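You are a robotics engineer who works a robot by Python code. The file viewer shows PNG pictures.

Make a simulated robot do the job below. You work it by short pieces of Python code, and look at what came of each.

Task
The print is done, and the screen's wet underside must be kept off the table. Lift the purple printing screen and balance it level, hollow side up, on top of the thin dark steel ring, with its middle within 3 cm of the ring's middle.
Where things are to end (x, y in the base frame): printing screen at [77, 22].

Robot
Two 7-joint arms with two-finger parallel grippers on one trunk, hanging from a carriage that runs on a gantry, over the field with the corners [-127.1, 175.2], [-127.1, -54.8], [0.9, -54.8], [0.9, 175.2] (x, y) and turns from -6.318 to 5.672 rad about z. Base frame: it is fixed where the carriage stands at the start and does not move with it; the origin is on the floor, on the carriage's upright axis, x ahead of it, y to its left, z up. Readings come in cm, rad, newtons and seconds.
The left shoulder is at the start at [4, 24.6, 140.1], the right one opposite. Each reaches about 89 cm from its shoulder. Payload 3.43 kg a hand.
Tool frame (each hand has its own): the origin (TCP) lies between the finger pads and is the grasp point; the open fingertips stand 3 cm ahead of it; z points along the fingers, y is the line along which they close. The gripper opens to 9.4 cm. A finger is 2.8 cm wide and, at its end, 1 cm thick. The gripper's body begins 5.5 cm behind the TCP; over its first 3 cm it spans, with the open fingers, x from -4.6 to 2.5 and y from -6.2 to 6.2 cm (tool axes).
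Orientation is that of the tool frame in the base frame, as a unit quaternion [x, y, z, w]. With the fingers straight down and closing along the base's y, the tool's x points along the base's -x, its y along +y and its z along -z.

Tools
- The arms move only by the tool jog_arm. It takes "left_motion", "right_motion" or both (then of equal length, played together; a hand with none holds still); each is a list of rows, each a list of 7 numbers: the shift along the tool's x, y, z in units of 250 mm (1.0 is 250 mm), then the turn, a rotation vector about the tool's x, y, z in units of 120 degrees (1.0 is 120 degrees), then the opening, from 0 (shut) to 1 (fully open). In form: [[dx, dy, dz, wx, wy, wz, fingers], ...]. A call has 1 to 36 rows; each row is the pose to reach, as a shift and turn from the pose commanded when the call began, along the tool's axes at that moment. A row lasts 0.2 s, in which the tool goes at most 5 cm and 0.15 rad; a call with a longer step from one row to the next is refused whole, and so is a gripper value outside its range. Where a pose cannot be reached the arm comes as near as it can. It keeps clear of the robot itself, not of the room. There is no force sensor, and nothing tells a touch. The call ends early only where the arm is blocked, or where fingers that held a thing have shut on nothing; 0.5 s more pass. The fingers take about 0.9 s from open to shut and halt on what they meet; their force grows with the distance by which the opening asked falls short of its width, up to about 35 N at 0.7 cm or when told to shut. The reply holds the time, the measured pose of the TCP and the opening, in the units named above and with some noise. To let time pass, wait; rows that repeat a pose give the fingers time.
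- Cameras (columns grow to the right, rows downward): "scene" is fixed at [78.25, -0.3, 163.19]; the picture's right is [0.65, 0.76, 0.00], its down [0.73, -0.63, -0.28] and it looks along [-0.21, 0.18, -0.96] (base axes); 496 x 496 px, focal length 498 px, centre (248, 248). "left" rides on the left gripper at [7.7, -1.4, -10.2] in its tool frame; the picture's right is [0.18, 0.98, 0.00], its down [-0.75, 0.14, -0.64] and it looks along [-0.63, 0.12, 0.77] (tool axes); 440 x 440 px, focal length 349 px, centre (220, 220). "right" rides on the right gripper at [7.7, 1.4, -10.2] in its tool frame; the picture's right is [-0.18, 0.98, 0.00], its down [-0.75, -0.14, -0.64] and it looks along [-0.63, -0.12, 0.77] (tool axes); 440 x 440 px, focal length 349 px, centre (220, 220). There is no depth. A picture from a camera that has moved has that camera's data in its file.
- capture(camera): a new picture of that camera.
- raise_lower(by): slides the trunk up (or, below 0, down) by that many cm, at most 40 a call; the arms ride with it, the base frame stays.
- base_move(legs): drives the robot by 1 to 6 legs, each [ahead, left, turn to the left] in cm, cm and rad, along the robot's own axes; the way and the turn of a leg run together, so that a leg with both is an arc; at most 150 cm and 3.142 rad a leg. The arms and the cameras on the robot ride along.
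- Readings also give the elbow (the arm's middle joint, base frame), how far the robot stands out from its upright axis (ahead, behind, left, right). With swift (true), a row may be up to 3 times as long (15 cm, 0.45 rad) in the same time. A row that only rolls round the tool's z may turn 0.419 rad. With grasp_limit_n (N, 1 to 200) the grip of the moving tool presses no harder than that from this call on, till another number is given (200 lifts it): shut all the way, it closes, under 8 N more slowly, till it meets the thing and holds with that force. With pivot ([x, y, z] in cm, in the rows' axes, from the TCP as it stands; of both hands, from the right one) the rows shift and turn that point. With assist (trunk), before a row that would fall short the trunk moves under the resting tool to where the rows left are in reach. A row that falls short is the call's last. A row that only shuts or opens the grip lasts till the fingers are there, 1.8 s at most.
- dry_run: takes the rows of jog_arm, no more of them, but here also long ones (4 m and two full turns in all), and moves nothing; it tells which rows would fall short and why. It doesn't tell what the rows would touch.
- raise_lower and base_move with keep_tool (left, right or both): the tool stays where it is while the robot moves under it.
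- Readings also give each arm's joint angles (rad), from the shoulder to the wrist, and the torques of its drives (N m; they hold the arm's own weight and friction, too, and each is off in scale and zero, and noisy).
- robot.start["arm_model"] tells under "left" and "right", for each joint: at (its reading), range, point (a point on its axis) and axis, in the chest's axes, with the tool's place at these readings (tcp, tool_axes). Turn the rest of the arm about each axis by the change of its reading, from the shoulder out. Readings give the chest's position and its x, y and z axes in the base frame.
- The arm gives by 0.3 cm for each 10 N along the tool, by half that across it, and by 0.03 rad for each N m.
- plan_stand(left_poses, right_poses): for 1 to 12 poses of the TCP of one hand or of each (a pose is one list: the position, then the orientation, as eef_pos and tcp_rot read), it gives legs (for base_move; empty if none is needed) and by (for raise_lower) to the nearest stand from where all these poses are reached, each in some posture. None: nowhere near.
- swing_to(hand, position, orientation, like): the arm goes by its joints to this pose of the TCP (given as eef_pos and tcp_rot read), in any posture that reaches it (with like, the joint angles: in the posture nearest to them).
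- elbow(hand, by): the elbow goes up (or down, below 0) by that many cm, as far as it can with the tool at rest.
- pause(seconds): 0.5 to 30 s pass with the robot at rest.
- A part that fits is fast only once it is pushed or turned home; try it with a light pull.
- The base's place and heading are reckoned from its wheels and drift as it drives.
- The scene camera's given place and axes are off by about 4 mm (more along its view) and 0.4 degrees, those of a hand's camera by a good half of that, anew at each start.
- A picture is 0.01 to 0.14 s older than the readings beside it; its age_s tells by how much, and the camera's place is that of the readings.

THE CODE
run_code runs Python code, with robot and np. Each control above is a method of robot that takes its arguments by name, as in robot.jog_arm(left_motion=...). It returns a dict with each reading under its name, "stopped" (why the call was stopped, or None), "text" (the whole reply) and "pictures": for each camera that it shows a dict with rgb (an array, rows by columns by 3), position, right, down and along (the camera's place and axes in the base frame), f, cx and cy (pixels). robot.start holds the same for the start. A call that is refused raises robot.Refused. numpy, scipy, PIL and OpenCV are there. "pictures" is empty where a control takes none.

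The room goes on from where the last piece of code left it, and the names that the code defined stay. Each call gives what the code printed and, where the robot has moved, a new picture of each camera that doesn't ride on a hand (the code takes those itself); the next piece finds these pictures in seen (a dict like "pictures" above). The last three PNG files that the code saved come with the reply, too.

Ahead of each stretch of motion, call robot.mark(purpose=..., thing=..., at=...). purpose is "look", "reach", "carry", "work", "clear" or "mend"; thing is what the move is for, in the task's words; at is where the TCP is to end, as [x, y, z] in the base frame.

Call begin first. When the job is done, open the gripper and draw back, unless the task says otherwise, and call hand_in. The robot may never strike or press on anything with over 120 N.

Request:
begin()

```text
The code runs in /workdir/runs/start0.
time_s: 0.0
left_eef_pos: [25.71, 19.13, 96.41]
left_tcp_rot: [0.001, 1.0, 0.001, 0.0]
left_opening: 9.42
left_joint angles: [-0.48, 0.122, -0.223, 2.332, 0.014, -1.838, 0.241]
left_joint torques: [1.38, -0.34, 0.25, 8.43, 0.02, -0.08, 0.12]
left_elbow: [-8.82, 28.09, 108.8]
right_eef_pos: [61.79, -18.05, 94.23]
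right_tcp_rot: [0.0, 1.0, 0.0, 0.0]
right_opening: 9.37
right_joint angles: [0.609, -0.066, -0.098, 1.019, 0.028, -1.632, 0.091]
right_joint torques: [14.17, -1.53, -1.49, 6.51, 0.1, 0.29, -0.44]
right_elbow: [25.86, -22.11, 114.12]
trunk travel left (down, up): [-63.4, 14.7]
robot x, y, heading: [0.01, -0.18, 0.002]
stands out: [66.5, 16.0, 34.1, 30.7]
chest position: [0.0, -0.05, 140.02]
chest axes: [[1.0, 0.0, 0.0], [0.0, 1.0, 0.0], [0.0, 0.0, 1.0]]
at 0 s; pictures: scene
```

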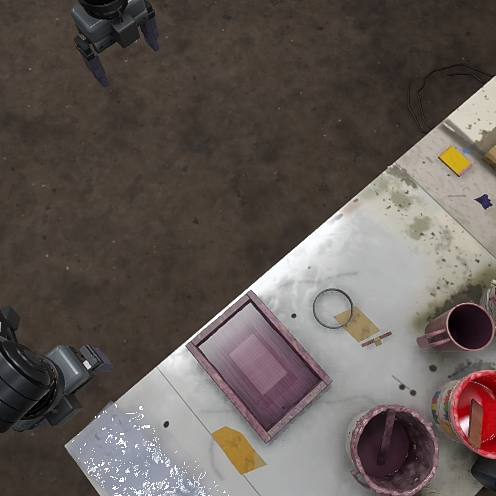

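```python
from PIL import Image
import json
print({k:v for k,v in robot.start.items() if k not in ('pictures','text')})
s=robot.start['pictures']['scene']
print({k:v for k,v in s.items() if k!='rgb'})
im=Image.fromarray(s['rgb'])
im.crop((170,260,420,470)).resize((1250,1050),Image.LANCZOS).save('s0.png')
for c in ('left','right'):
    r=robot.capture(camera=c)
    p=r['pictures'][c]
    print({k:v for k,v in p.items() if k!='rgb'})
    Image.fromarray(p['rgb']).resize((880,880),Image.LANCZOS).save(c+'0.png')
    globals()[c+'0']=p
```

```text
{'stopped': None, 'time_s': 0.0, 'left_eef_pos': [25.71, 19.13, 96.41], 'left_tcp_rot': [0.001, 1.0, 0.001, 0.0], 'left_opening': 9.42, 'left_joint angles': [-0.48, 0.122, -0.223, 2.332, 0.014, -1.838, 0.241], 'left_joint torques': [1.38, -0.34, 0.25, 8.43, 0.02, -0.08, 0.12], 'left_elbow': [-8.82, 28.09, 108.8], 'right_eef_pos': [61.79, -18.05, 94.23], 'right_tcp_rot': [0.0, 1.0, 0.0, 0.0], 'right_opening': 9.37, 'right_joint angles': [0.609, -0.066, -0.098, 1.019, 0.028, -1.632, 0.091], 'right_joint torques': [14.17, -1.53, -1.49, 6.51, 0.1, 0.29, -0.44], 'right_elbow': [25.86, -22.11, 114.12], 'trunk travel left (down, up)': [-63.4, 14.7], 'robot x, y, heading': [0.01, -0.18, 0.002], 'stands out': [66.5, 16.0, 34.1, 30.7], 'chest position': [0.0, -0.05, 140.02], 'chest axes': [[1.0, 0.0, 0.0], [0.0, 1.0, 0.0], [0.0, 0.0, 1.0]], 'arm_model': {'left': {'at': [-0.47927, 0.12217, -0.22288, 2.33124, 0.01326, -1.83801, 0.24086], 'range': [[-1.15192, 2.96706], [-0.40143, 2.56563], [-2.56563, 2.56563], [0.03491, 2.51327], [-1.46608, 1.46608], [-2.00713, 2.00713], [-3.00197, 3.00197]], 'point': [[4.0, 17.32, 0.0], [4.0, 24.62, 0.0], [-0.65, 25.86, -8.95], [-8.84, 28.06, -31.32], [18.38, 20.99, -26.86], [25.71, 19.19, -24.8], [25.71, 19.19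, -30.3]], 'axis': [[0.0, -1.0, 0.0], [0.8874, 0.0, -0.4611], [0.4576, -0.1219, 0.8808], [-0.251, -0.968, -0.0035], [-0.2564, 0.063, 0.9645], [-0.2386, -0.9711, 0.0], [0.0, 0.0, 1.0]], 'slides': [False, False, False, False, False, False, False], 'tcp': [25.71, 19.19, -43.8], 'tool_axes': [[-1.0, 0.0, 0.0], [0.0, 1.0, 0.0], [0.0, 0.0, -1.0]]}, 'right': {'at': [0.60895, -0.06597, -0.09739, 1.0191, 0.02758, -1.63118, 0.08988], 'range': [[-1.15192, 2.96706], [-0.40143, 2.56563], [-2.56563, 2.56563], [0.03491, 2.51327], [-1.46608, 1.46608], [-2.00713, 2.00713], [-3.00197, 3.00197]], 'point': [[4.0, -17.32, 0.0], [4.0, -24.62, 0.0], [9.8, -23.95, -8.32], [25.88, -22.08, -25.93], [54.12, -18.75, -27.34], [61.89, -18.05, -26.87], [61.89, -18.05, -32.37]], 'axis': [[0.0, -1.0, 0.0], [-0.8203, 0.0, -0.572], [0.5707, 0.0659, -0.8185], [0.1173, -0.9931, 0.0018], [0.0601, 0.0053, -0.9982], [0.0899, -0.996, 0.0001], [0.0001, -0.0001, -1.0]], 'slides': [False, False, False, False, False, False, False], 'tcp': [61.89, -18.05, -45.87], 'tool_axes': [[-1.0, -0.0001, -0.0001], [-0.0001, 1.0, -0.0001], [0.0001, -0.0001, -1.0]]}}}
{'position': array([ 78.25,  -0.3 , 163.19]), 'right': array([0.6547, 0.7559, 0.    ]), 'down': array([ 0.7252, -0.6282, -0.2818]), 'along': array([-0.213 ,  0.1845, -0.9595]), 'f': 497.9, 'cx': 248.0, 'cy': 248.0, 'age_s': 0.032}
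{'position': array([ 17.93,  17.87, 106.64]), 'right': array([-0.184 ,  0.9829,  0.    ]), 'down': array([0.7539, 0.141 , 0.6417]), 'along': array([ 0.6307,  0.1181, -0.767 ]), 'f': 348.7, 'cx': 220.0, 'cy': 220.0, 'age_s': 0.033}
{'position': array([ 54.1 , -16.63, 104.43]), 'right': array([1.849e-01, 9.827e-01, 3.000e-04]), 'down': array([ 0.755 , -0.1422,  0.6402]), 'along': array([ 0.6292, -0.1183, -0.7682]), 'f': 348.7, 'cx': 220.0, 'cy': 220.0, 'age_s': 0.022}
at 0 s; pictures: s0.png, left0.png, right0.png
```

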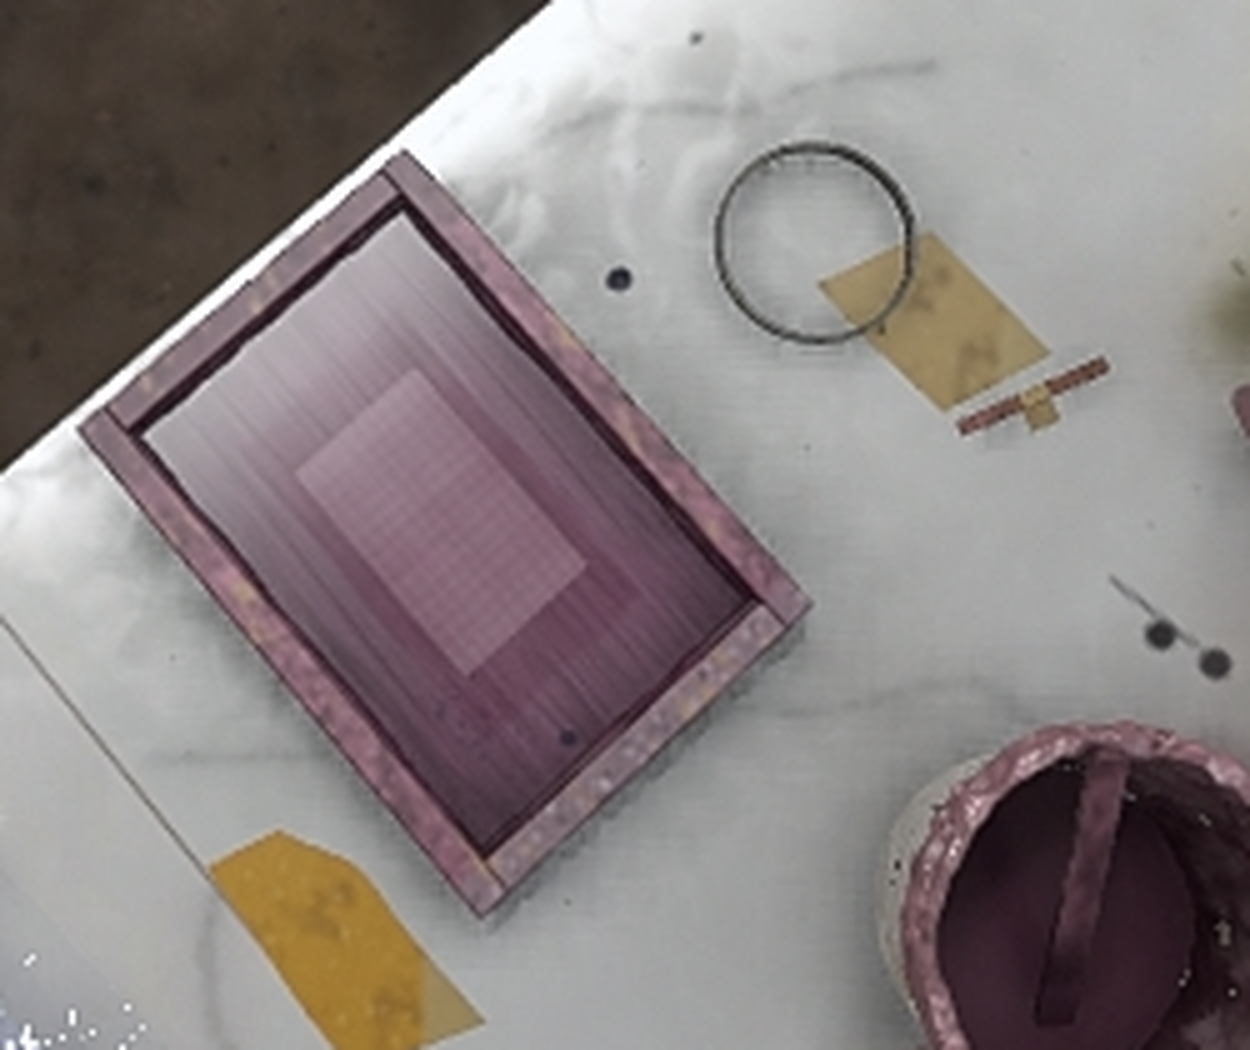

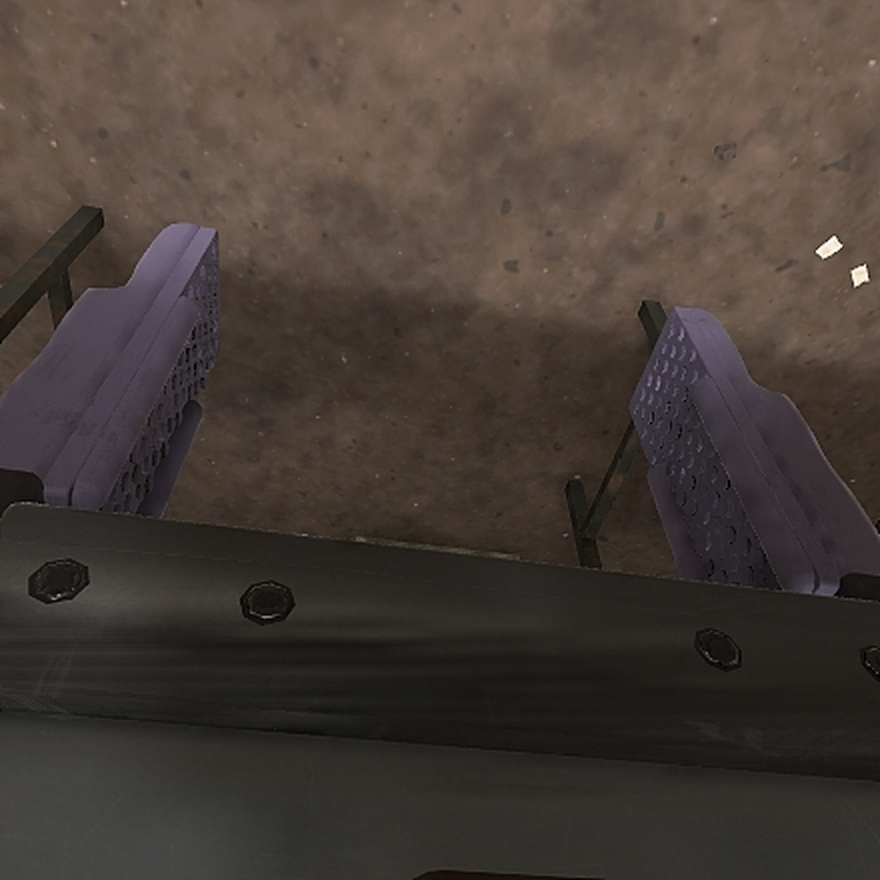

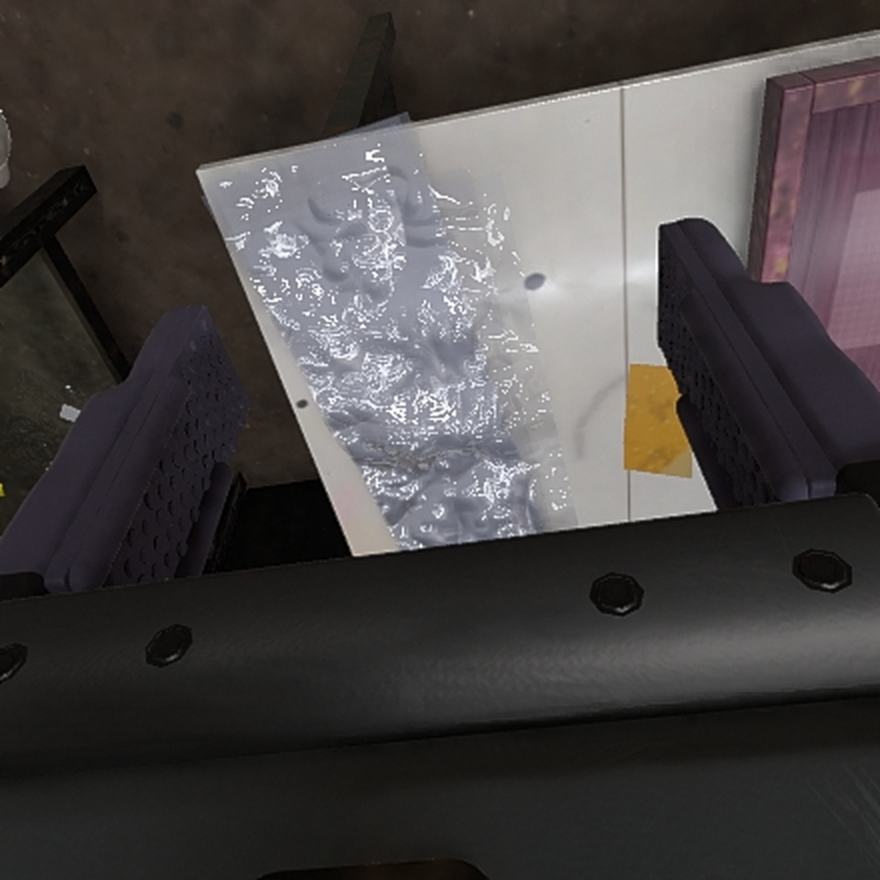

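```python
def ray(p,u,v):
    d=np.array(p['along'])+np.array(p['right'])*(u-p['cx'])/p['f']+np.array(p['down'])*(v-p['cy'])/p['f']
    return np.array(p['position'],float),d/np.linalg.norm(d)
def tri(*obs):
    A=np.zeros((3,3));b=np.zeros(3);rs=[]
    for p,u,v in obs:
        o,d=ray(p,u,v);M=np.eye(3)-np.outer(d,d);A+=M;b+=M@o;rs.append((o,M))
    x=np.linalg.solve(A,b)
    return x.round(2),[round(float(np.linalg.norm(M@(x-o))),2) for o,M in rs]
def onz(p,u,v,z):
    o,d=ray(p,u,v);return o+d*(z-o[2])/d[2]
def proj(p,X):
    d=np.array(X,float)-p['position'];z=d@p['along']
    return np.stack([p['cx']+p['f']*(d@p['right'])/z,p['cy']+p['f']*(d@p['down'])/z],-1)
def crop(p,box,k,name):
    im=Image.fromarray(p['rgb']).crop(box);im=im.resize((im.width*k,im.height*k),Image.BICUBIC);im.save(name);return im
print('corner',tri((s,65,445),(right0,99,84)))
print('spot',tri((s,166.3,424.6),(right0,267.5,140.7)))
print('tape',tri((s,211.8,433.5),(right0,315,182)))
print('seam',tri((s,157,367),(right0,311,43.5)))
print('screen corner',tri((s,186,345.6),(right0,388,39)))
crop(right0,(340,0,440,160),7,'a.png')
crop(s,(170,280,280,390),10,'b.png')
crop(s,(300,275,370,345),14,'c.png')
```

```text
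corner (array([ 63.55, -30.55,  68.94]), [0.15, 0.15])
spot (array([ 72.66, -14.74,  69.26]), [0.05, 0.05])
tape (array([79.13, -9.62, 69.25]), [0.1, 0.1])
seam (array([63.65, -9.82, 69.08]), [0.01, 0.01])
screen corner (array([64.27, -3.29, 70.18]), [0.02, 0.02])
at 0 s; pictures: a.png, b.png, c.png
```

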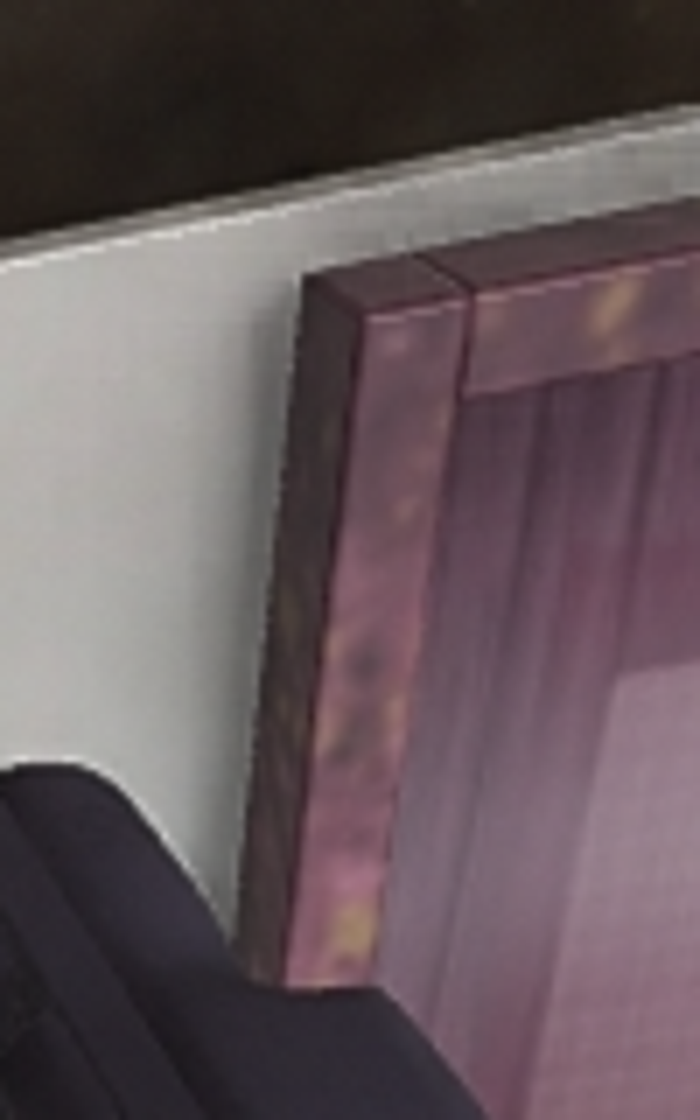

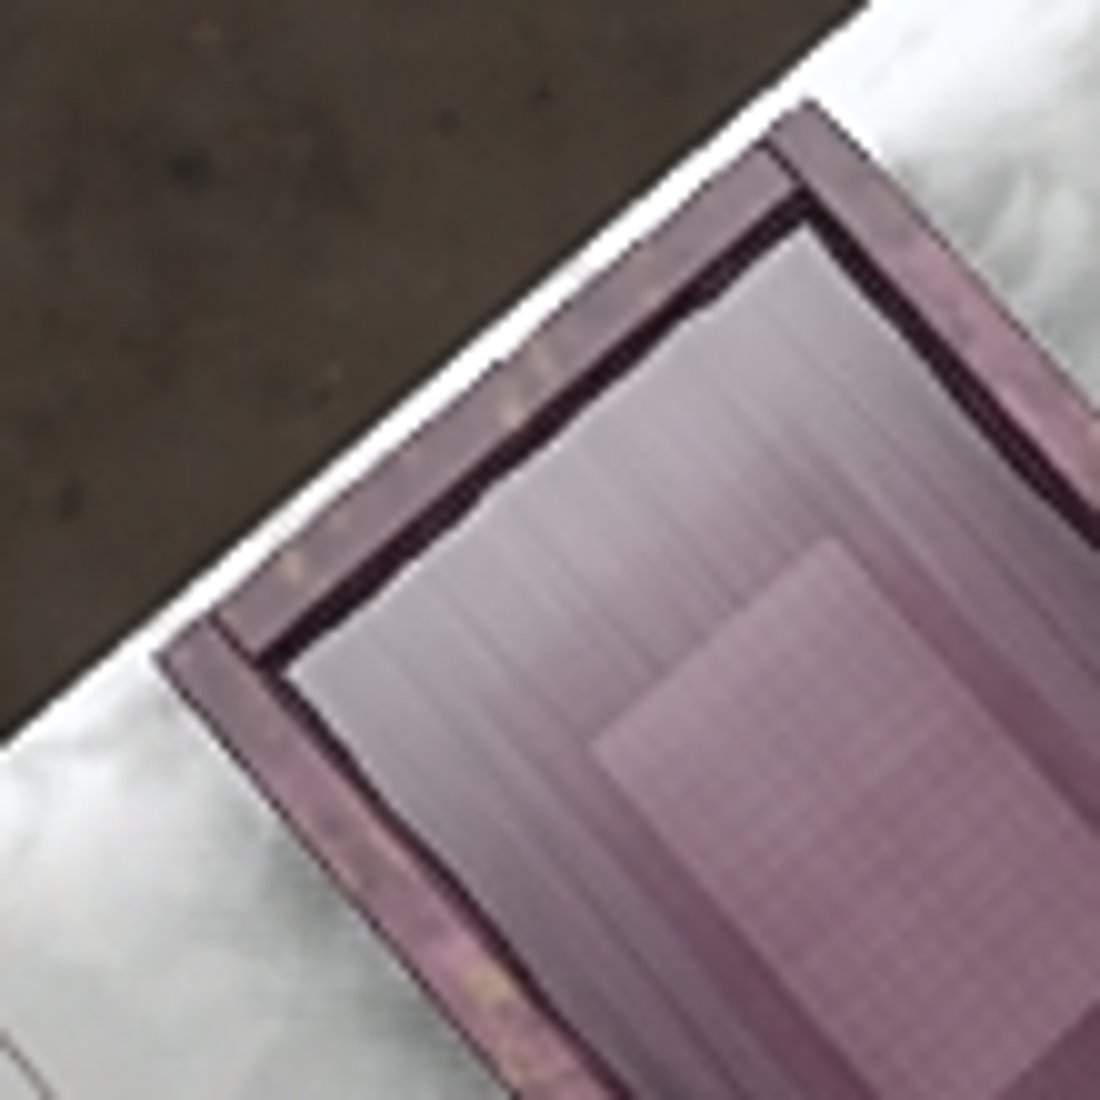

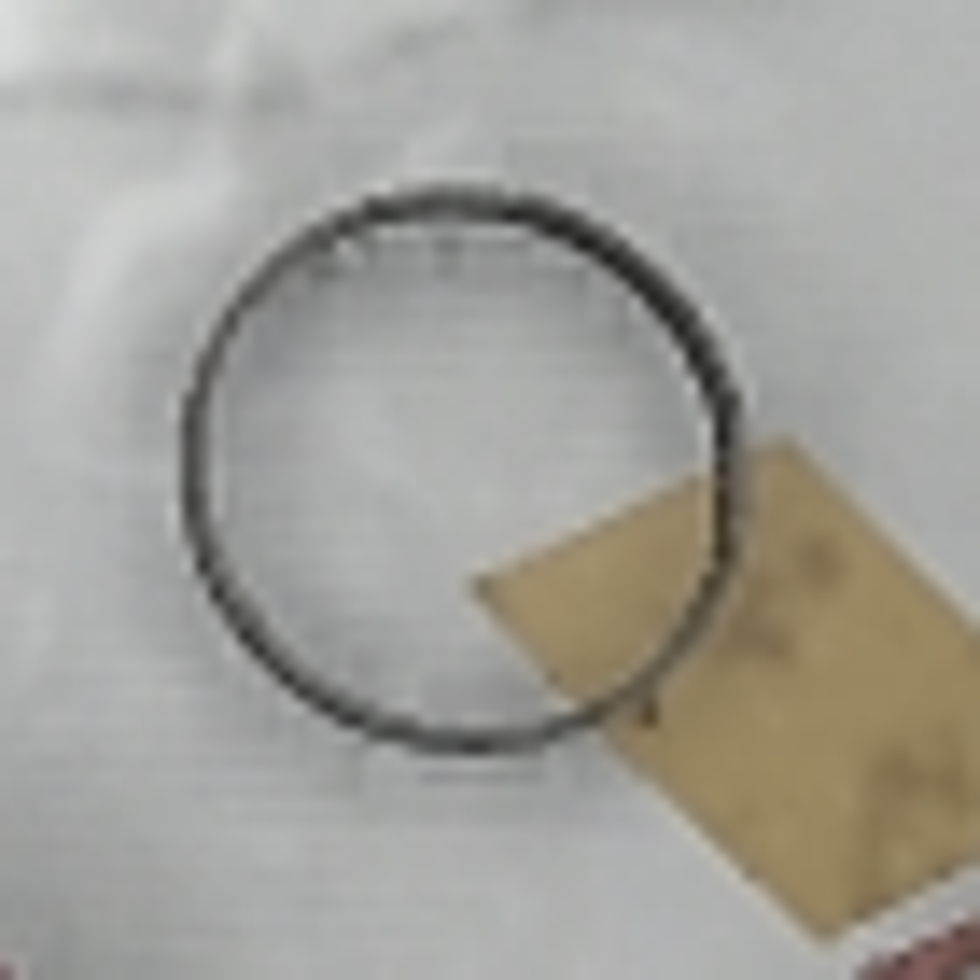

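```python
print('top corner',tri((s,170+15.3,280+65.5),(right0,340+362/7,318/7)))
print('top joint',tri((s,170+21.1,280+61.3),(right0,340+469/7,294/7)))
print('top joint in',tri((s,170+26.0,280+66.3),(right0,340+463/7,398/7)))
print('yellow',tri((s,170+29.4,280+56.8),(right0,340+615/7,305/7)))
print('yellow2',tri((s,170+48.8,280+98.8),(right0,340+350/7,930/7)))
print('mesh corner',tri((s,170+59.0,280+74.5),(right0,340+620/7,675/7)))
print('bottom corner',onz(right0,340+303/7,277/7,69.1))
for z in (71.5,):
    C=np.array([onz(s,170+u/5,260+v/5,z) for u,v in [(78,428),(403,149),(815,604),(484,919)]])
    print(C.round(2),C.mean(0),[np.linalg.norm(C[i]-C[(i+1)%4]).round(2) for i in range(4)])
for z in (69.1,70.5,71.5):
    R=np.array([onz(s,300+u/14,275+v/14,z) for u,v in [(192,465),(460,203),(728,470),(465,743)]])
    print(R.round(2),R.mean(0))
for n,(u,v) in dict(stick1=(362,346),stick2=(392,333),pot=(375,410),pot2=(349,430),mug=(420,342),mug2=(440,322),red=(435,405)).items(): print(n,onz(s,u,v,69.1).round(1),onz(s,u,v,80).round(1))
```

```text
top corner (array([64.42, -3.38, 71.51]), [0.05, 0.05])
top joint (array([64.47, -2.08, 71.33]), [0.0, 0.0])
top joint in (array([65.73, -1.96, 71.3 ]), [0.01, 0.01])
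yellow (array([64.86, -0.41, 71.59]), [0.01, 0.01])
yellow2 (array([72.88, -2.54, 71.54]), [0.05, 0.05])
mesh corner (array([70.66,  1.64, 69.52]), [0.03, 0.03])
bottom corner [64.54878699 -3.27831676 69.1       ]
[[64.43 -3.32 71.5 ]
 [64.38 12.36 71.5 ]
 [86.42 12.64 71.5 ]
 [86.55 -3.21 71.5 ]] [75.44715335  4.61634953 71.5       ] [np.float64(15.67), np.float64(22.04), np.float64(15.85), np.float64(22.12)]
[[74.57 19.42 69.1 ]
 [74.33 24.68 69.1 ]
 [79.38 24.88 69.1 ]
 [79.72 19.63 69.1 ]] [76.99927808 22.1540744  69.1       ]
[[74.62 19.13 70.5 ]
 [74.39 24.31 70.5 ]
 [79.37 24.51 70.5 ]
 [79.7  19.33 70.5 ]] [77.01788804 21.8199719  70.5       ]
[[74.66 18.92 71.5 ]
 [74.43 24.04 71.5 ]
 [79.35 24.24 71.5 ]
 [79.68 19.12 71.5 ]] [77.03118086 21.58132726 71.5       ]
stick1 [85.6 21.4 69.1] [84.8 18.9 80. ]
stick2 [87.6 27.3 69.1] [86.5 24.1 80. ]
pot [95.3 15.2 69.1] [93.3 13.4 80. ]
pot2 [94.6  9.3 69.1] [92.7  8.2 80. ]
mug [92.2 30.1 69.1] [90.6 26.6 80. ]
mug2 [92.1 35.7 69.1] [90.5 31.5 80. ]
red [101.7  24.   69.1] [99.  21.1 80. ]
at 0 s; pictures: none, as the robot has not moved
```

```python
from scipy.spatial.transform import Rotation as Rot
from scipy.optimize import least_squares
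q=[0,1,0,0]
poses=[[75.45,-2.6,80]+q,[75.45,-2.6,72.6]+q,[77,14.8,78]+q,[77,14.8,73.3]+q]
r=robot.plan_stand(right_poses=poses);print(r['text'])
posesL=[[75.45,11.85,80]+q,[75.45,11.85,72.6]+q,[77,29.2,78]+q,[77,29.2,73.3]+q]
r=robot.plan_stand(left_poses=posesL);print(r['text'])
M=robot.start['arm_model']['right']
def fk(qj,M=M):
    T=np.eye(4)
    for a,a0,p,ax in zip(qj,M['at'],M['point'],M['axis']):
        ax=np.array(ax)/np.linalg.norm(ax);R=Rot.from_rotvec(ax*(a-a0)).as_matrix();E=np.eye(4);E[:3,:3]=R;E[:3,3]=np.array(p)-R@p;T=T@E
    return T[:3,:3]@M['tcp']+T[:3,3],T[:3,:3]@np.array(M['tool_axes']).T
def ik(P,Rm,chest,th,q0=None):
    Rz=Rot.from_euler('z',th).as_matrix();Pc=Rz.T@(np.array(P)-chest);Rc=Rz.T@Rm
    q0=np.array(M['at']) if q0 is None else q0
    def f(x):
        p,R=fk(x);return np.r_[p-Pc,30*Rot.from_matrix(R@Rc.T).as_rotvec(),0.05*(x-q0)]
    rg=np.array(M['range']);o=least_squares(f,q0,bounds=(rg[:,0],rg[:,1]));return o.x.round(2),round(np.linalg.norm(o.fun[:6]),2)
Rd=Rot.from_quat(q).as_matrix()
for th,yb,dz in [(0.45,20,25),(0.6,15,25),(0.6,22,20),(0.7,15,15),(0.7,10,25),(0.8,15,15),(0.5,15,30)]:
    print(th,yb,dz,[ik(p[:3],Rd,np.array([0,yb,140-dz]),th) for p in (poses[1],poses[3])])
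crop(s,(0,290,130,440),7,'a.png');crop(s,(60,0,180,100),8,'b.png')
print(proj(s,[10,52,70]),proj(s,[10,52,0]))
```

```text
legs: [[0.0, 7.5, 0.0], [0.0, 0.0, 1.047]]
by: -40.0
legs: [[0.0, 7.5, 0.0], [0.0, 0.0, -1.047]]
by: -40.0
0.45 20 25 [(array([ 0.67,  0.32,  0.37,  0.92,  0.01, -1.65, -0.05]), np.float64(0.0)), (array([ 0.89,  0.16,  0.13,  0.64,  0.08, -1.54,  0.16]), np.float64(0.0))]
0.6 15 25 [(array([ 0.53,  0.33,  0.49,  1.11,  0.06, -1.73, -0.04]), np.float64(0.0)), (array([ 0.77,  0.21,  0.2 ,  0.84,  0.14, -1.63,  0.17]), np.float64(0.0))]
0.6 22 20 [(array([ 0.5 ,  0.4 ,  0.61,  0.95, -0.01, -1.58, -0.1 ]), np.float64(0.0)), (array([ 0.68,  0.27,  0.32,  0.81,  0.08, -1.53,  0.11]), np.float64(0.0))]
0.7 15 15 [(array([ 0.45,  0.36,  0.64,  0.91,  0.01, -1.48, -0.03]), np.float64(0.0)), (array([ 0.71,  0.28,  0.33,  0.62,  0.08, -1.37,  0.19]), np.float64(0.0))]
0.7 10 25 [(array([ 0.46,  0.32,  0.53,  1.2 ,  0.11, -1.76, -0.02]), np.float64(0.0)), (array([ 0.73,  0.23,  0.23,  0.89,  0.17, -1.65,  0.2 ]), np.float64(0.0))]
0.8 15 15 [(array([ 0.35,  0.38,  0.79,  1.  ,  0.02, -1.51, -0.07]), np.float64(0.0)), (array([ 0.57,  0.31,  0.46,  0.8 ,  0.11, -1.45,  0.15]), np.float64(0.0))]
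0.5 15 30 [(array([ 0.65,  0.3 ,  0.35,  1.1 ,  0.06, -1.81, -0.02]), np.float64(0.0)), (array([ 0.89,  0.15,  0.1 ,  0.78,  0.13, -1.68,  0.2 ]), np.float64(0.0))]
[225.42971974   2.17225998] [233.81581608 147.84340881]
at 0 s; pictures: scene, a.png, b.png
```

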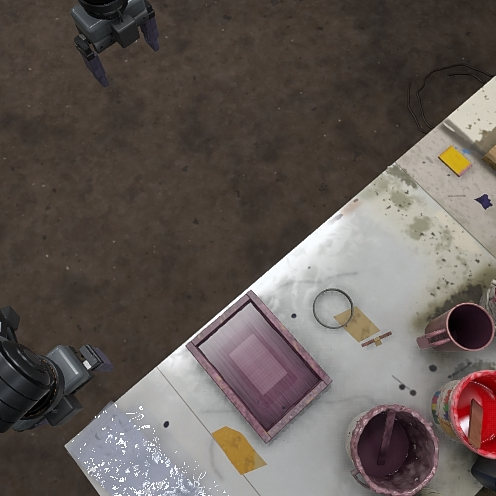

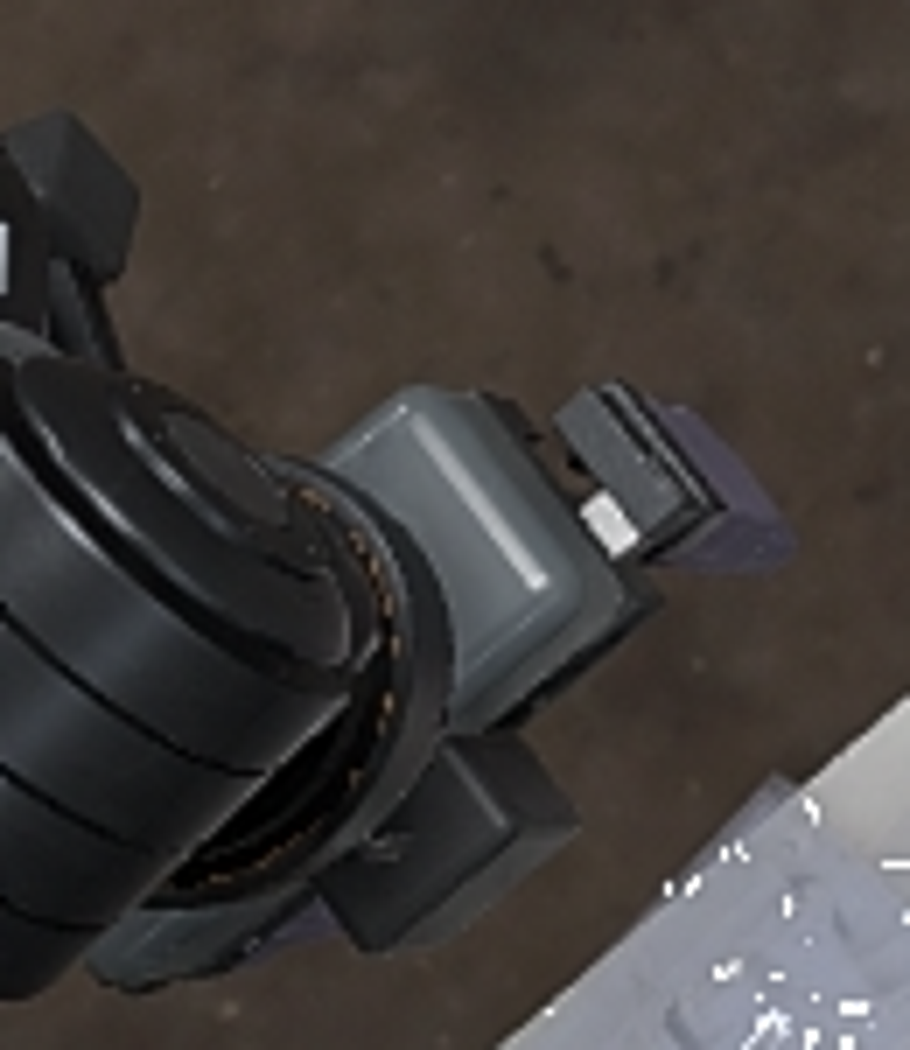

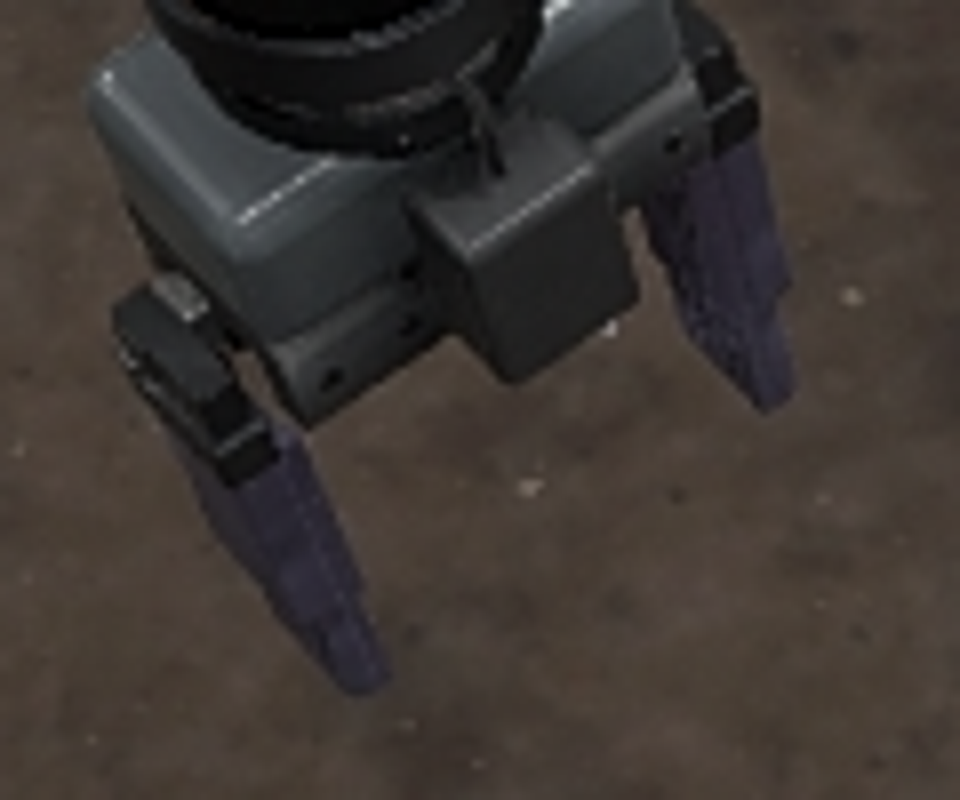

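```python
ML=robot.start['arm_model']['left']
def ikL(P,Rm,chest,th,q0=None):
    Rz=Rot.from_euler('z',th).as_matrix();Pc=Rz.T@(np.array(P)-chest);Rc=Rz.T@Rm
    q0=np.array([0.5,0.1,-0.2,1.0,0,-1.6,0.2]) if q0 is None else q0
    def f(x):
        p,R=fk(x,ML);return np.r_[p-Pc,30*Rot.from_matrix(R@Rc.T).as_rotvec(),0.05*(x-q0)]
    rg=np.array(ML['range']);o=least_squares(f,q0,bounds=(rg[:,0],rg[:,1]));return o.x.round(2),round(float(np.linalg.norm(o.fun[:6])),2)
for th,yb,dz in [(-0.6,0,18),(-0.7,0,18),(-0.7,0,20),(-0.8,0,18),(-0.7,0,25),(-0.75,0,17)]:
    print(th,yb,dz,[ikL(p[:3],Rd,np.array([0,yb,140-dz]),th) for p in (posesL[1],posesL[3])])
```

```text
-0.6 0 18 [(array([ 0.58,  0.29,  0.41,  0.88, -0.02, -1.52,  0.12]), 0.0), (array([ 0.57,  0.52,  0.64,  0.72, -0.15, -1.46, -0.05]), 0.0)]
-0.7 0 18 [(array([ 0.47,  0.31,  0.55,  1.01,  0.  , -1.57,  0.08]), 0.0), (array([ 0.44,  0.53,  0.81,  0.83, -0.14, -1.51, -0.1 ]), 0.0)]
-0.7 0 20 [(array([ 0.47,  0.31,  0.54,  1.07,  0.02, -1.62,  0.06]), 0.0), (array([ 0.44,  0.52,  0.82,  0.91, -0.11, -1.57, -0.12]), 0.0)]
-0.8 0 18 [(array([ 0.38,  0.33,  0.69,  1.1 ,  0.02, -1.6 ,  0.03]), 0.0), (array([ 0.33,  0.55,  0.98,  0.91, -0.12, -1.54, -0.15]), 0.0)]
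-0.7 0 25 [(array([ 0.47,  0.32,  0.53,  1.2 ,  0.06, -1.76,  0.03]), 0.0), (array([ 0.44,  0.51,  0.82,  1.05, -0.06, -1.71, -0.17]), 0.0)]
-0.75 0 17 [(array([ 0.42,  0.33,  0.62,  1.03, -0.  , -1.55,  0.06]), 0.0), (array([ 0.39,  0.55,  0.89,  0.84, -0.14, -1.49, -0.11]), 0.0)]
at 0 s; pictures: none, as the robot has not moved
```

```python
robot.mark(purpose="reach",thing="purple printing screen",at=[75.45,11.85,72.7])
r=robot.base_move(legs=[[0,0,-0.7]]);print(r['text'])
for c in ('left','right'):
    p=robot.capture(camera=c)['pictures'][c]
    Image.fromarray(p['rgb']).resize((880,880),Image.LANCZOS).save(c+'1.png')
    globals()[c+'1']=p
```

```text
time_s: 2.4
left_eef_pos: [32.08, -2.09, 96.36]
left_tcp_rot: [0.347, 0.938, 0.0, 0.0]
left_opening: 9.42
left_joint angles: [-0.478, 0.122, -0.223, 2.332, 0.014, -1.838, 0.241]
left_joint torques: [0.83, -0.9, 0.53, 8.63, 0.09, -0.04, 0.04]
left_elbow: [11.66, 27.1, 108.71]
right_eef_pos: [35.14, -53.99, 94.2]
right_tcp_rot: [0.346, 0.938, -0.001, 0.001]
right_opening: 9.37
right_joint angles: [0.609, -0.066, -0.098, 1.019, 0.028, -1.632, 0.089]
right_joint torques: [14.33, -0.64, -1.69, 6.31, 0.15, 0.22, -0.38]
right_elbow: [5.57, -33.71, 114.02]
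trunk travel left (down, up): [-63.4, 14.7]
robot x, y, heading: [0.18, 0.15, -0.71]
stands out: [66.5, 16.0, 34.1, 30.7]
chest position: [0.01, -0.04, 140.02]
chest axes: [[0.7592, -0.6509, 0.0], [0.6509, 0.7592, 0.0001], [-0.0001, -0.0001, 1.0]]
at 2 s; pictures: scene, left1.png, right1.png
```

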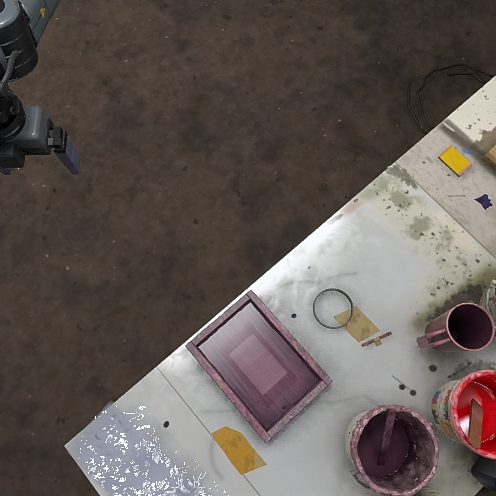

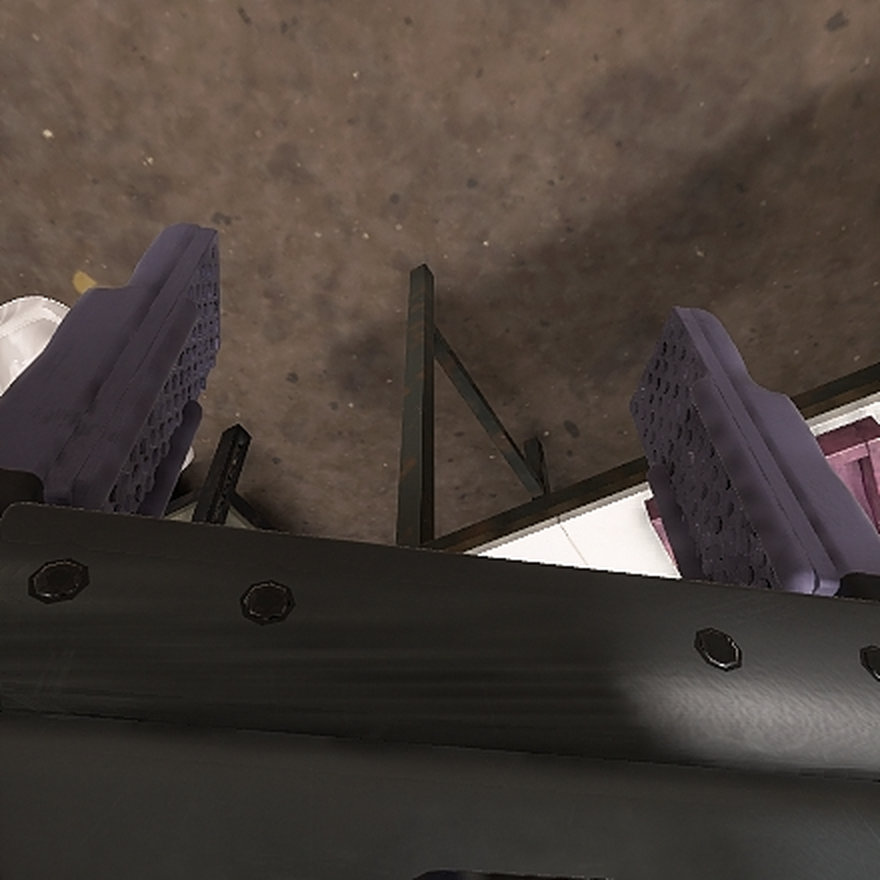

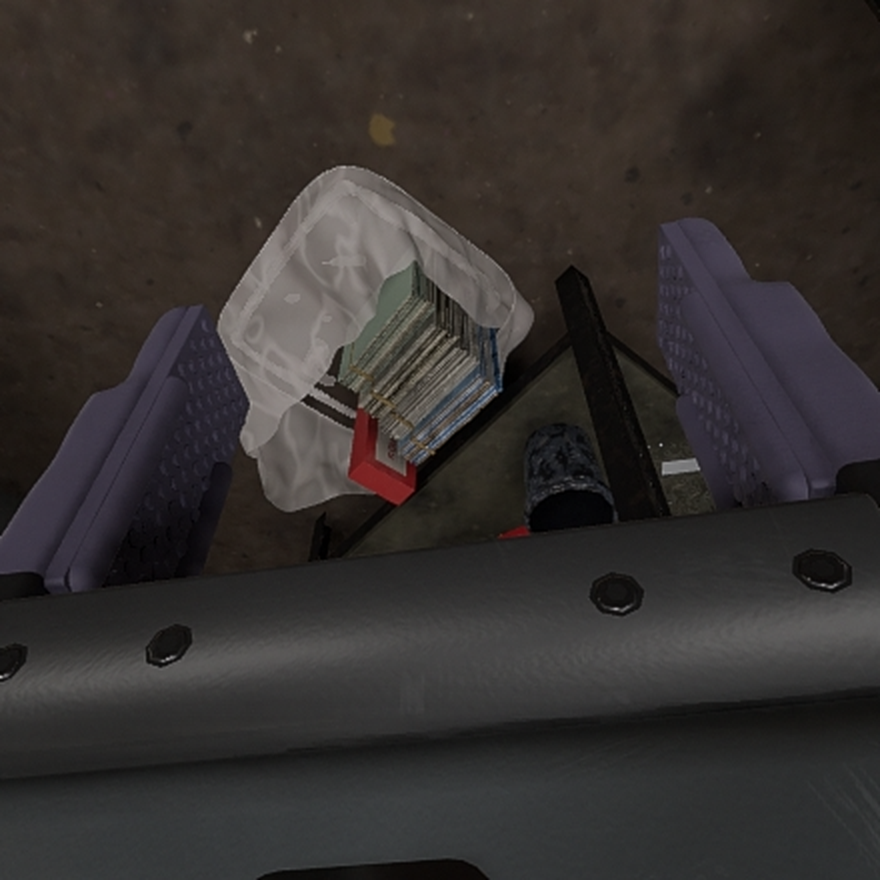

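```python
from scipy.spatial.transform import Slerp
def rows_from(P0,R0,Ps,Rs,Os):
    out=[]
    for P,R,o in zip(Ps,Rs,Os):
        d=R0.inv().apply(np.array(P)-P0)/25.0
        w=(R0.inv()*R).as_rotvec()/np.radians(120)
        out.append([*map(float,d),*map(float,w),float(o)])
    return out
def ease(n):
    t=np.arange(1,n+1)/n;return t*t*(3-2*t)
def line(P0,R0,P1,R1,o0,o1,n):
    e=ease(n);sl=Slerp([0,1],Rot.concatenate([R0,R1]))
    return rows_from(P0,R0,[P0+(np.array(P1)-P0)*k for k in e],[sl(min(1,k)) for k in e],[o0+(o1-o0)*k for k in e])
def pose(r): return np.array(r['left_eef_pos']),Rot.from_quat(r['left_tcp_rot'])
r=robot.raise_lower(by=-17);print(r['text'])
P0,R0=pose(r)
Rg=Rot.from_euler('z',0.009)*Rot.from_quat([0,1,0,0])
P1=np.array([75.45,11.85,79.0])
rows=line(P0,R0,P1,Rg,1,0.45,15)
d=robot.dry_run(left_motion=rows);print(d['text'])
```

```text
time_s: 5.0
left_eef_pos: [31.97, -2.18, 79.35]
left_tcp_rot: [0.347, 0.938, 0.0, 0.0]
left_opening: 9.42
left_joint angles: [-0.478, 0.122, -0.223, 2.332, 0.012, -1.84, 0.241]
left_joint torques: [1.05, -0.53, 0.48, 8.02, -0.03, -0.02, 0.08]
left_elbow: [11.65, 27.22, 91.64]
right_eef_pos: [35.18, -53.98, 77.22]
right_tcp_rot: [0.346, 0.938, -0.001, 0.001]
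right_opening: 9.37
right_joint angles: [0.607, -0.066, -0.098, 1.021, 0.033, -1.632, 0.084]
right_joint torques: [14.23, -1.4, -1.42, 6.33, 0.07, 0.38, -0.41]
right_elbow: [5.38, -33.58, 97.12]
trunk travel left (down, up): [-46.4, 31.7]
robot x, y, heading: [0.18, 0.15, -0.71]
stands out: [66.5, 16.0, 34.1, 30.7]
chest position: [0.23, -0.12, 123.19]
chest axes: [[0.7589, -0.6512, 0.0001], [0.6512, 0.7589, 0.0], [-0.0001, 0.0001, 1.0]]
left hand would fall short: row 2, 3, 4, 5, 6, 7, 8, 9, 10, 11, 12, 13, 14, 15 (row 2: the arm would meet the robot's body; short by 1.6 cm and 0.017 rad; another posture of the arm reaches the last pose; with assist the robot looks for a place from which the rows are in reach)
at 5 s; pictures: scene
```

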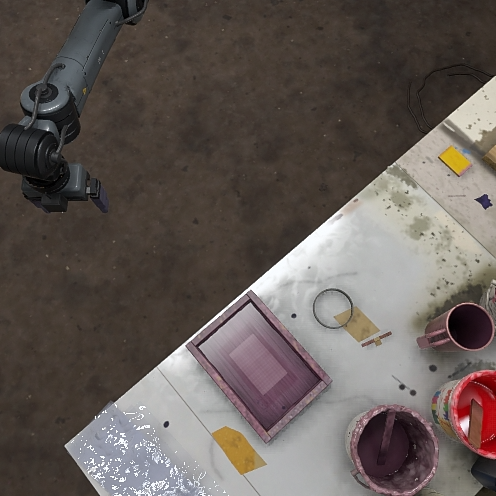

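```python
def variant(n=16,tilt=0.0,yawpow=1.0,dip=0.0,side=0.0):
    e=ease(n);sl=Slerp([0,1],Rot.concatenate([R0,Rg]))
    Ps=[P0+(P1-P0)*k+np.array([0,side,dip])*np.sin(np.pi*k) for k in e]
    Rs=[sl(min(1,k**yawpow))*Rot.from_rotvec([0,-tilt*np.sin(np.pi*k),0]) for k in e]
    return rows_from(P0,R0,Ps,Rs,[1-0.55*k for k in e])
print((Rg*Rot.from_rotvec([0,-0.2,0])).apply([0,0,1]))
for kw in [dict(tilt=0.15),dict(tilt=0.3),dict(yawpow=2),dict(yawpow=3),dict(side=5),dict(side=-5),dict(tilt=0.2,yawpow=2)]:
    print(kw,robot.dry_run(left_motion=variant(**kw))['text'])
```

```text
[ 0.19866128  0.001788   -0.98006658]
{'tilt': 0.15} every row is in reach
{'tilt': 0.3} every row is in reach
{'yawpow': 2} left hand would fall short: row 2, 3, 4, 5, 6, 7, 8, 9, 10, 11, 12, 13, 14, 15, 16 (row 2: the arm would meet the robot's body; short by 1.4 cm and 0.0 rad; another posture of the arm reaches the last pose; with assist the robot looks for a place from which the rows are in reach)
{'yawpow': 3} left hand would fall short: row 2, 3, 4, 5, 6, 7, 8, 9, 10, 11, 12, 13, 14, 15, 16 (row 2: the arm would meet the robot's body; short by 1.4 cm and 0.0 rad; another posture of the arm reaches the last pose; with assist the robot looks for a place from which the rows are in reach)
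{'side': 5} left hand would fall short: row 2, 3, 4, 5, 6, 7, 8, 9, 10, 11, 12, 13, 14, 15, 16 (row 2: the arm would meet the robot's body; short by 1.7 cm and 0.017 rad; another posture of the arm reaches the last pose; with assist the robot looks for a place from which the rows are in reach)
{'side': -5} left hand would fall short: row 2, 3, 4, 5, 6, 7, 8, 9, 10, 11, 12, 13, 14, 15, 16 (row 2: the arm would meet the robot's body; short by 1.4 cm and 0.017 rad; another posture of the arm reaches the last pose; with assist the robot looks for a place from which the rows are in reach)
{'tilt': 0.2, 'yawpow': 2} every row is in reach
at 5 s; pictures: scene
```

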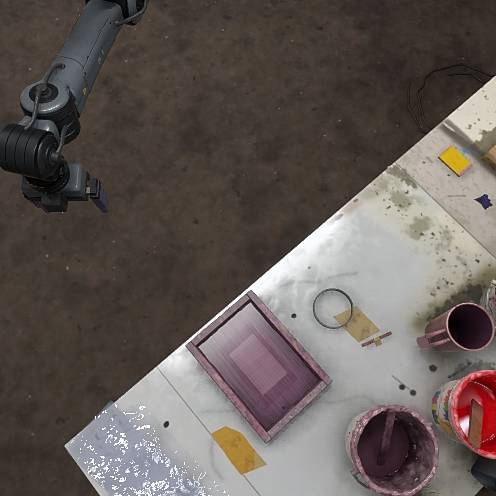

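```python
robot.mark(purpose="reach",thing="purple printing screen",at=[75.45,11.85,72.7])
r=robot.jog_arm(left_motion=variant(tilt=0.2));print(r['text'])
left2=robot.capture(camera='left')['pictures']['left']
Image.fromarray(left2['rgb']).resize((1320,1320),Image.BICUBIC).save('left2.png')
```

```text
time_s: 8.8
left_eef_pos: [75.43, 11.79, 79.14]
left_tcp_rot: [-0.002, 1.0, 0.0, 0.002]
left_opening: 4.14
left_joint angles: [0.456, 0.318, 0.511, 1.169, 0.204, -1.716, -0.084]
left_joint torques: [15.18, 10.07, 0.4, 8.7, -0.03, -0.1, 0.14]
left_elbow: [39.62, 14.49, 96.04]
right_eef_pos: [35.19, -53.96, 77.18]
right_tcp_rot: [0.346, 0.938, -0.001, 0.001]
right_opening: 9.37
right_joint angles: [0.609, -0.066, -0.098, 1.019, 0.033, -1.632, 0.084]
right_joint torques: [14.16, -1.87, -1.43, 6.56, 0.08, 0.3, -0.44]
right_elbow: [5.33, -33.46, 97.27]
left joints allow a turn about the tool's z of: [4.363, -4.189]
trunk travel left (down, up): [-46.4, 31.7]
robot x, y, heading: [0.18, 0.15, -0.71]
stands out: [66.5, 9.4, 63.6, 30.7]
chest position: [0.22, -0.11, 123.18]
chest axes: [[0.7589, -0.6512, 0.0], [0.6512, 0.7589, 0.0], [0.0, 0.0, 1.0]]
at 9 s; pictures: scene, left2.png
```

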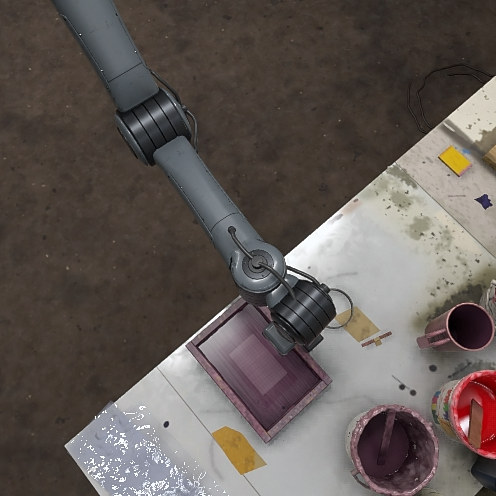

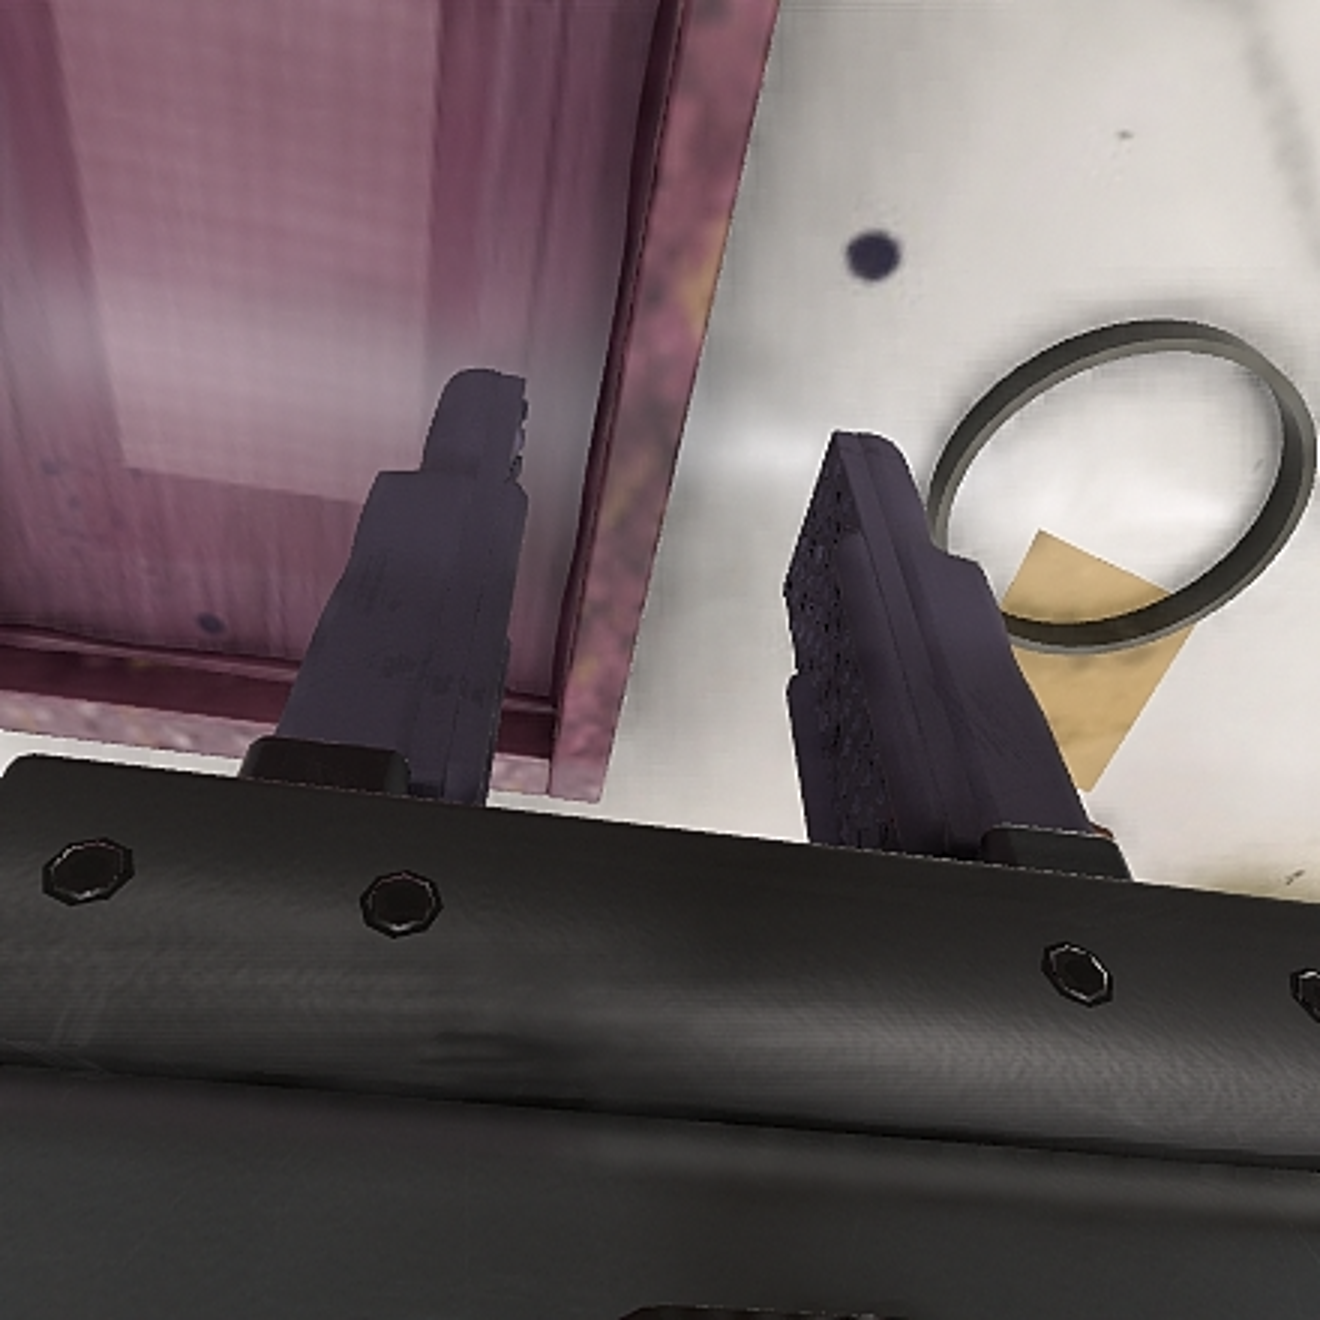

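```python
L=left2
pairs=[((170+619/5,260+278.5/5),(873/3,255.5/3),0),   # spot
 ((300+468/14,275+582/14),(1041/3,529/3),0),
 ((300+826/14,275+948/14),(1085/3,797/3),0),
 ((170+696/5,260+38/5),(1125/3,134/3),0),
 ((170+568/5,260+738/5),(210/3,624/3),1),
 ((170+469/5,260+677/5),(124/3,465/3),1),
 ((170+815/5,260+604/5),(601/3,803/3),2),
 ((170+786/5,260+628/5),(549/3,797/3),2)]
for a,b,k in pairs: print(tri((s,*a),(L,*b)))
hs=[0,0.3,2.35]
def f(x):
    out=[]
    for a,b,k in pairs:
        A=onz(s,*a,69.1+hs[k])[:2];B=onz(L,*b,x[3]+hs[k])[:2]
        c,sn=np.cos(x[2]),np.sin(x[2]);A=np.array([[c,-sn],[sn,c]])@(A-[76,12])+[76,12]+x[:2]
        out+=list(A-B)
    return out
o=least_squares(f,[0,0,0,69.1]);print(o.x,np.round(o.fun,2))
reg=o.x
for u,v in [(778,0),(684,0),(690,410),(612,410),(601,803),(549,797)]: print(onz(L,u/3,v/3,reg[3]+2.35).round(2))
Pt,Rt=pose(r)
for y in (-2.07,2.07):
    for x in (1.4,-1.4): print(x,y,proj(L,Pt+Rt.apply([x,y,3]))*3)
crop(L,(300,95,440,235),9,'a.png');crop(L,(0,180,220,280),6,'b.png')
```

```text
(array([73.25, 15.28, 70.99]), [0.0, 0.0])
(array([78.2 , 20.78, 70.56]), [0.05, 0.05])
(array([83.75, 21.73, 73.37]), [1.52, 1.52])
(array([69.65, 22.02, 68.78]), [2.62, 2.62])
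(array([84.13,  3.05, 70.64]), [0.09, 0.09])
(array([80.26,  1.72, 70.6 ]), [0.03, 0.03])
(array([86.33, 12.54, 72.57]), [0.05, 0.05])
(array([86.25, 11.24, 72.66]), [0.1, 0.1])
[ 7.92201565e-01 -3.88138432e-01  6.18206556e-02  7.00963797e+01] [ 0.2  -0.48 -0.08 -0.1  -1.31 -4.26 -2.54  4.24  1.11  0.12  1.28 -0.02
  0.68  0.3   0.66  0.2 ]
[69.71 12.49 72.45]
[69.96 11.21 72.45]
[76.   12.57 72.45]
[76.26 11.22 72.45]
[86.48 12.6  72.45]
[86.5  11.35 72.45]
1.4 -2.07 [518.03536234 370.07939064]
-1.4 -2.07 [499.78055256 541.37944103]
1.4 2.07 [814.69193743 421.89559166]
-1.4 2.07 [764.86924899 582.44013592]
at 9 s; pictures: a.png, b.png
```

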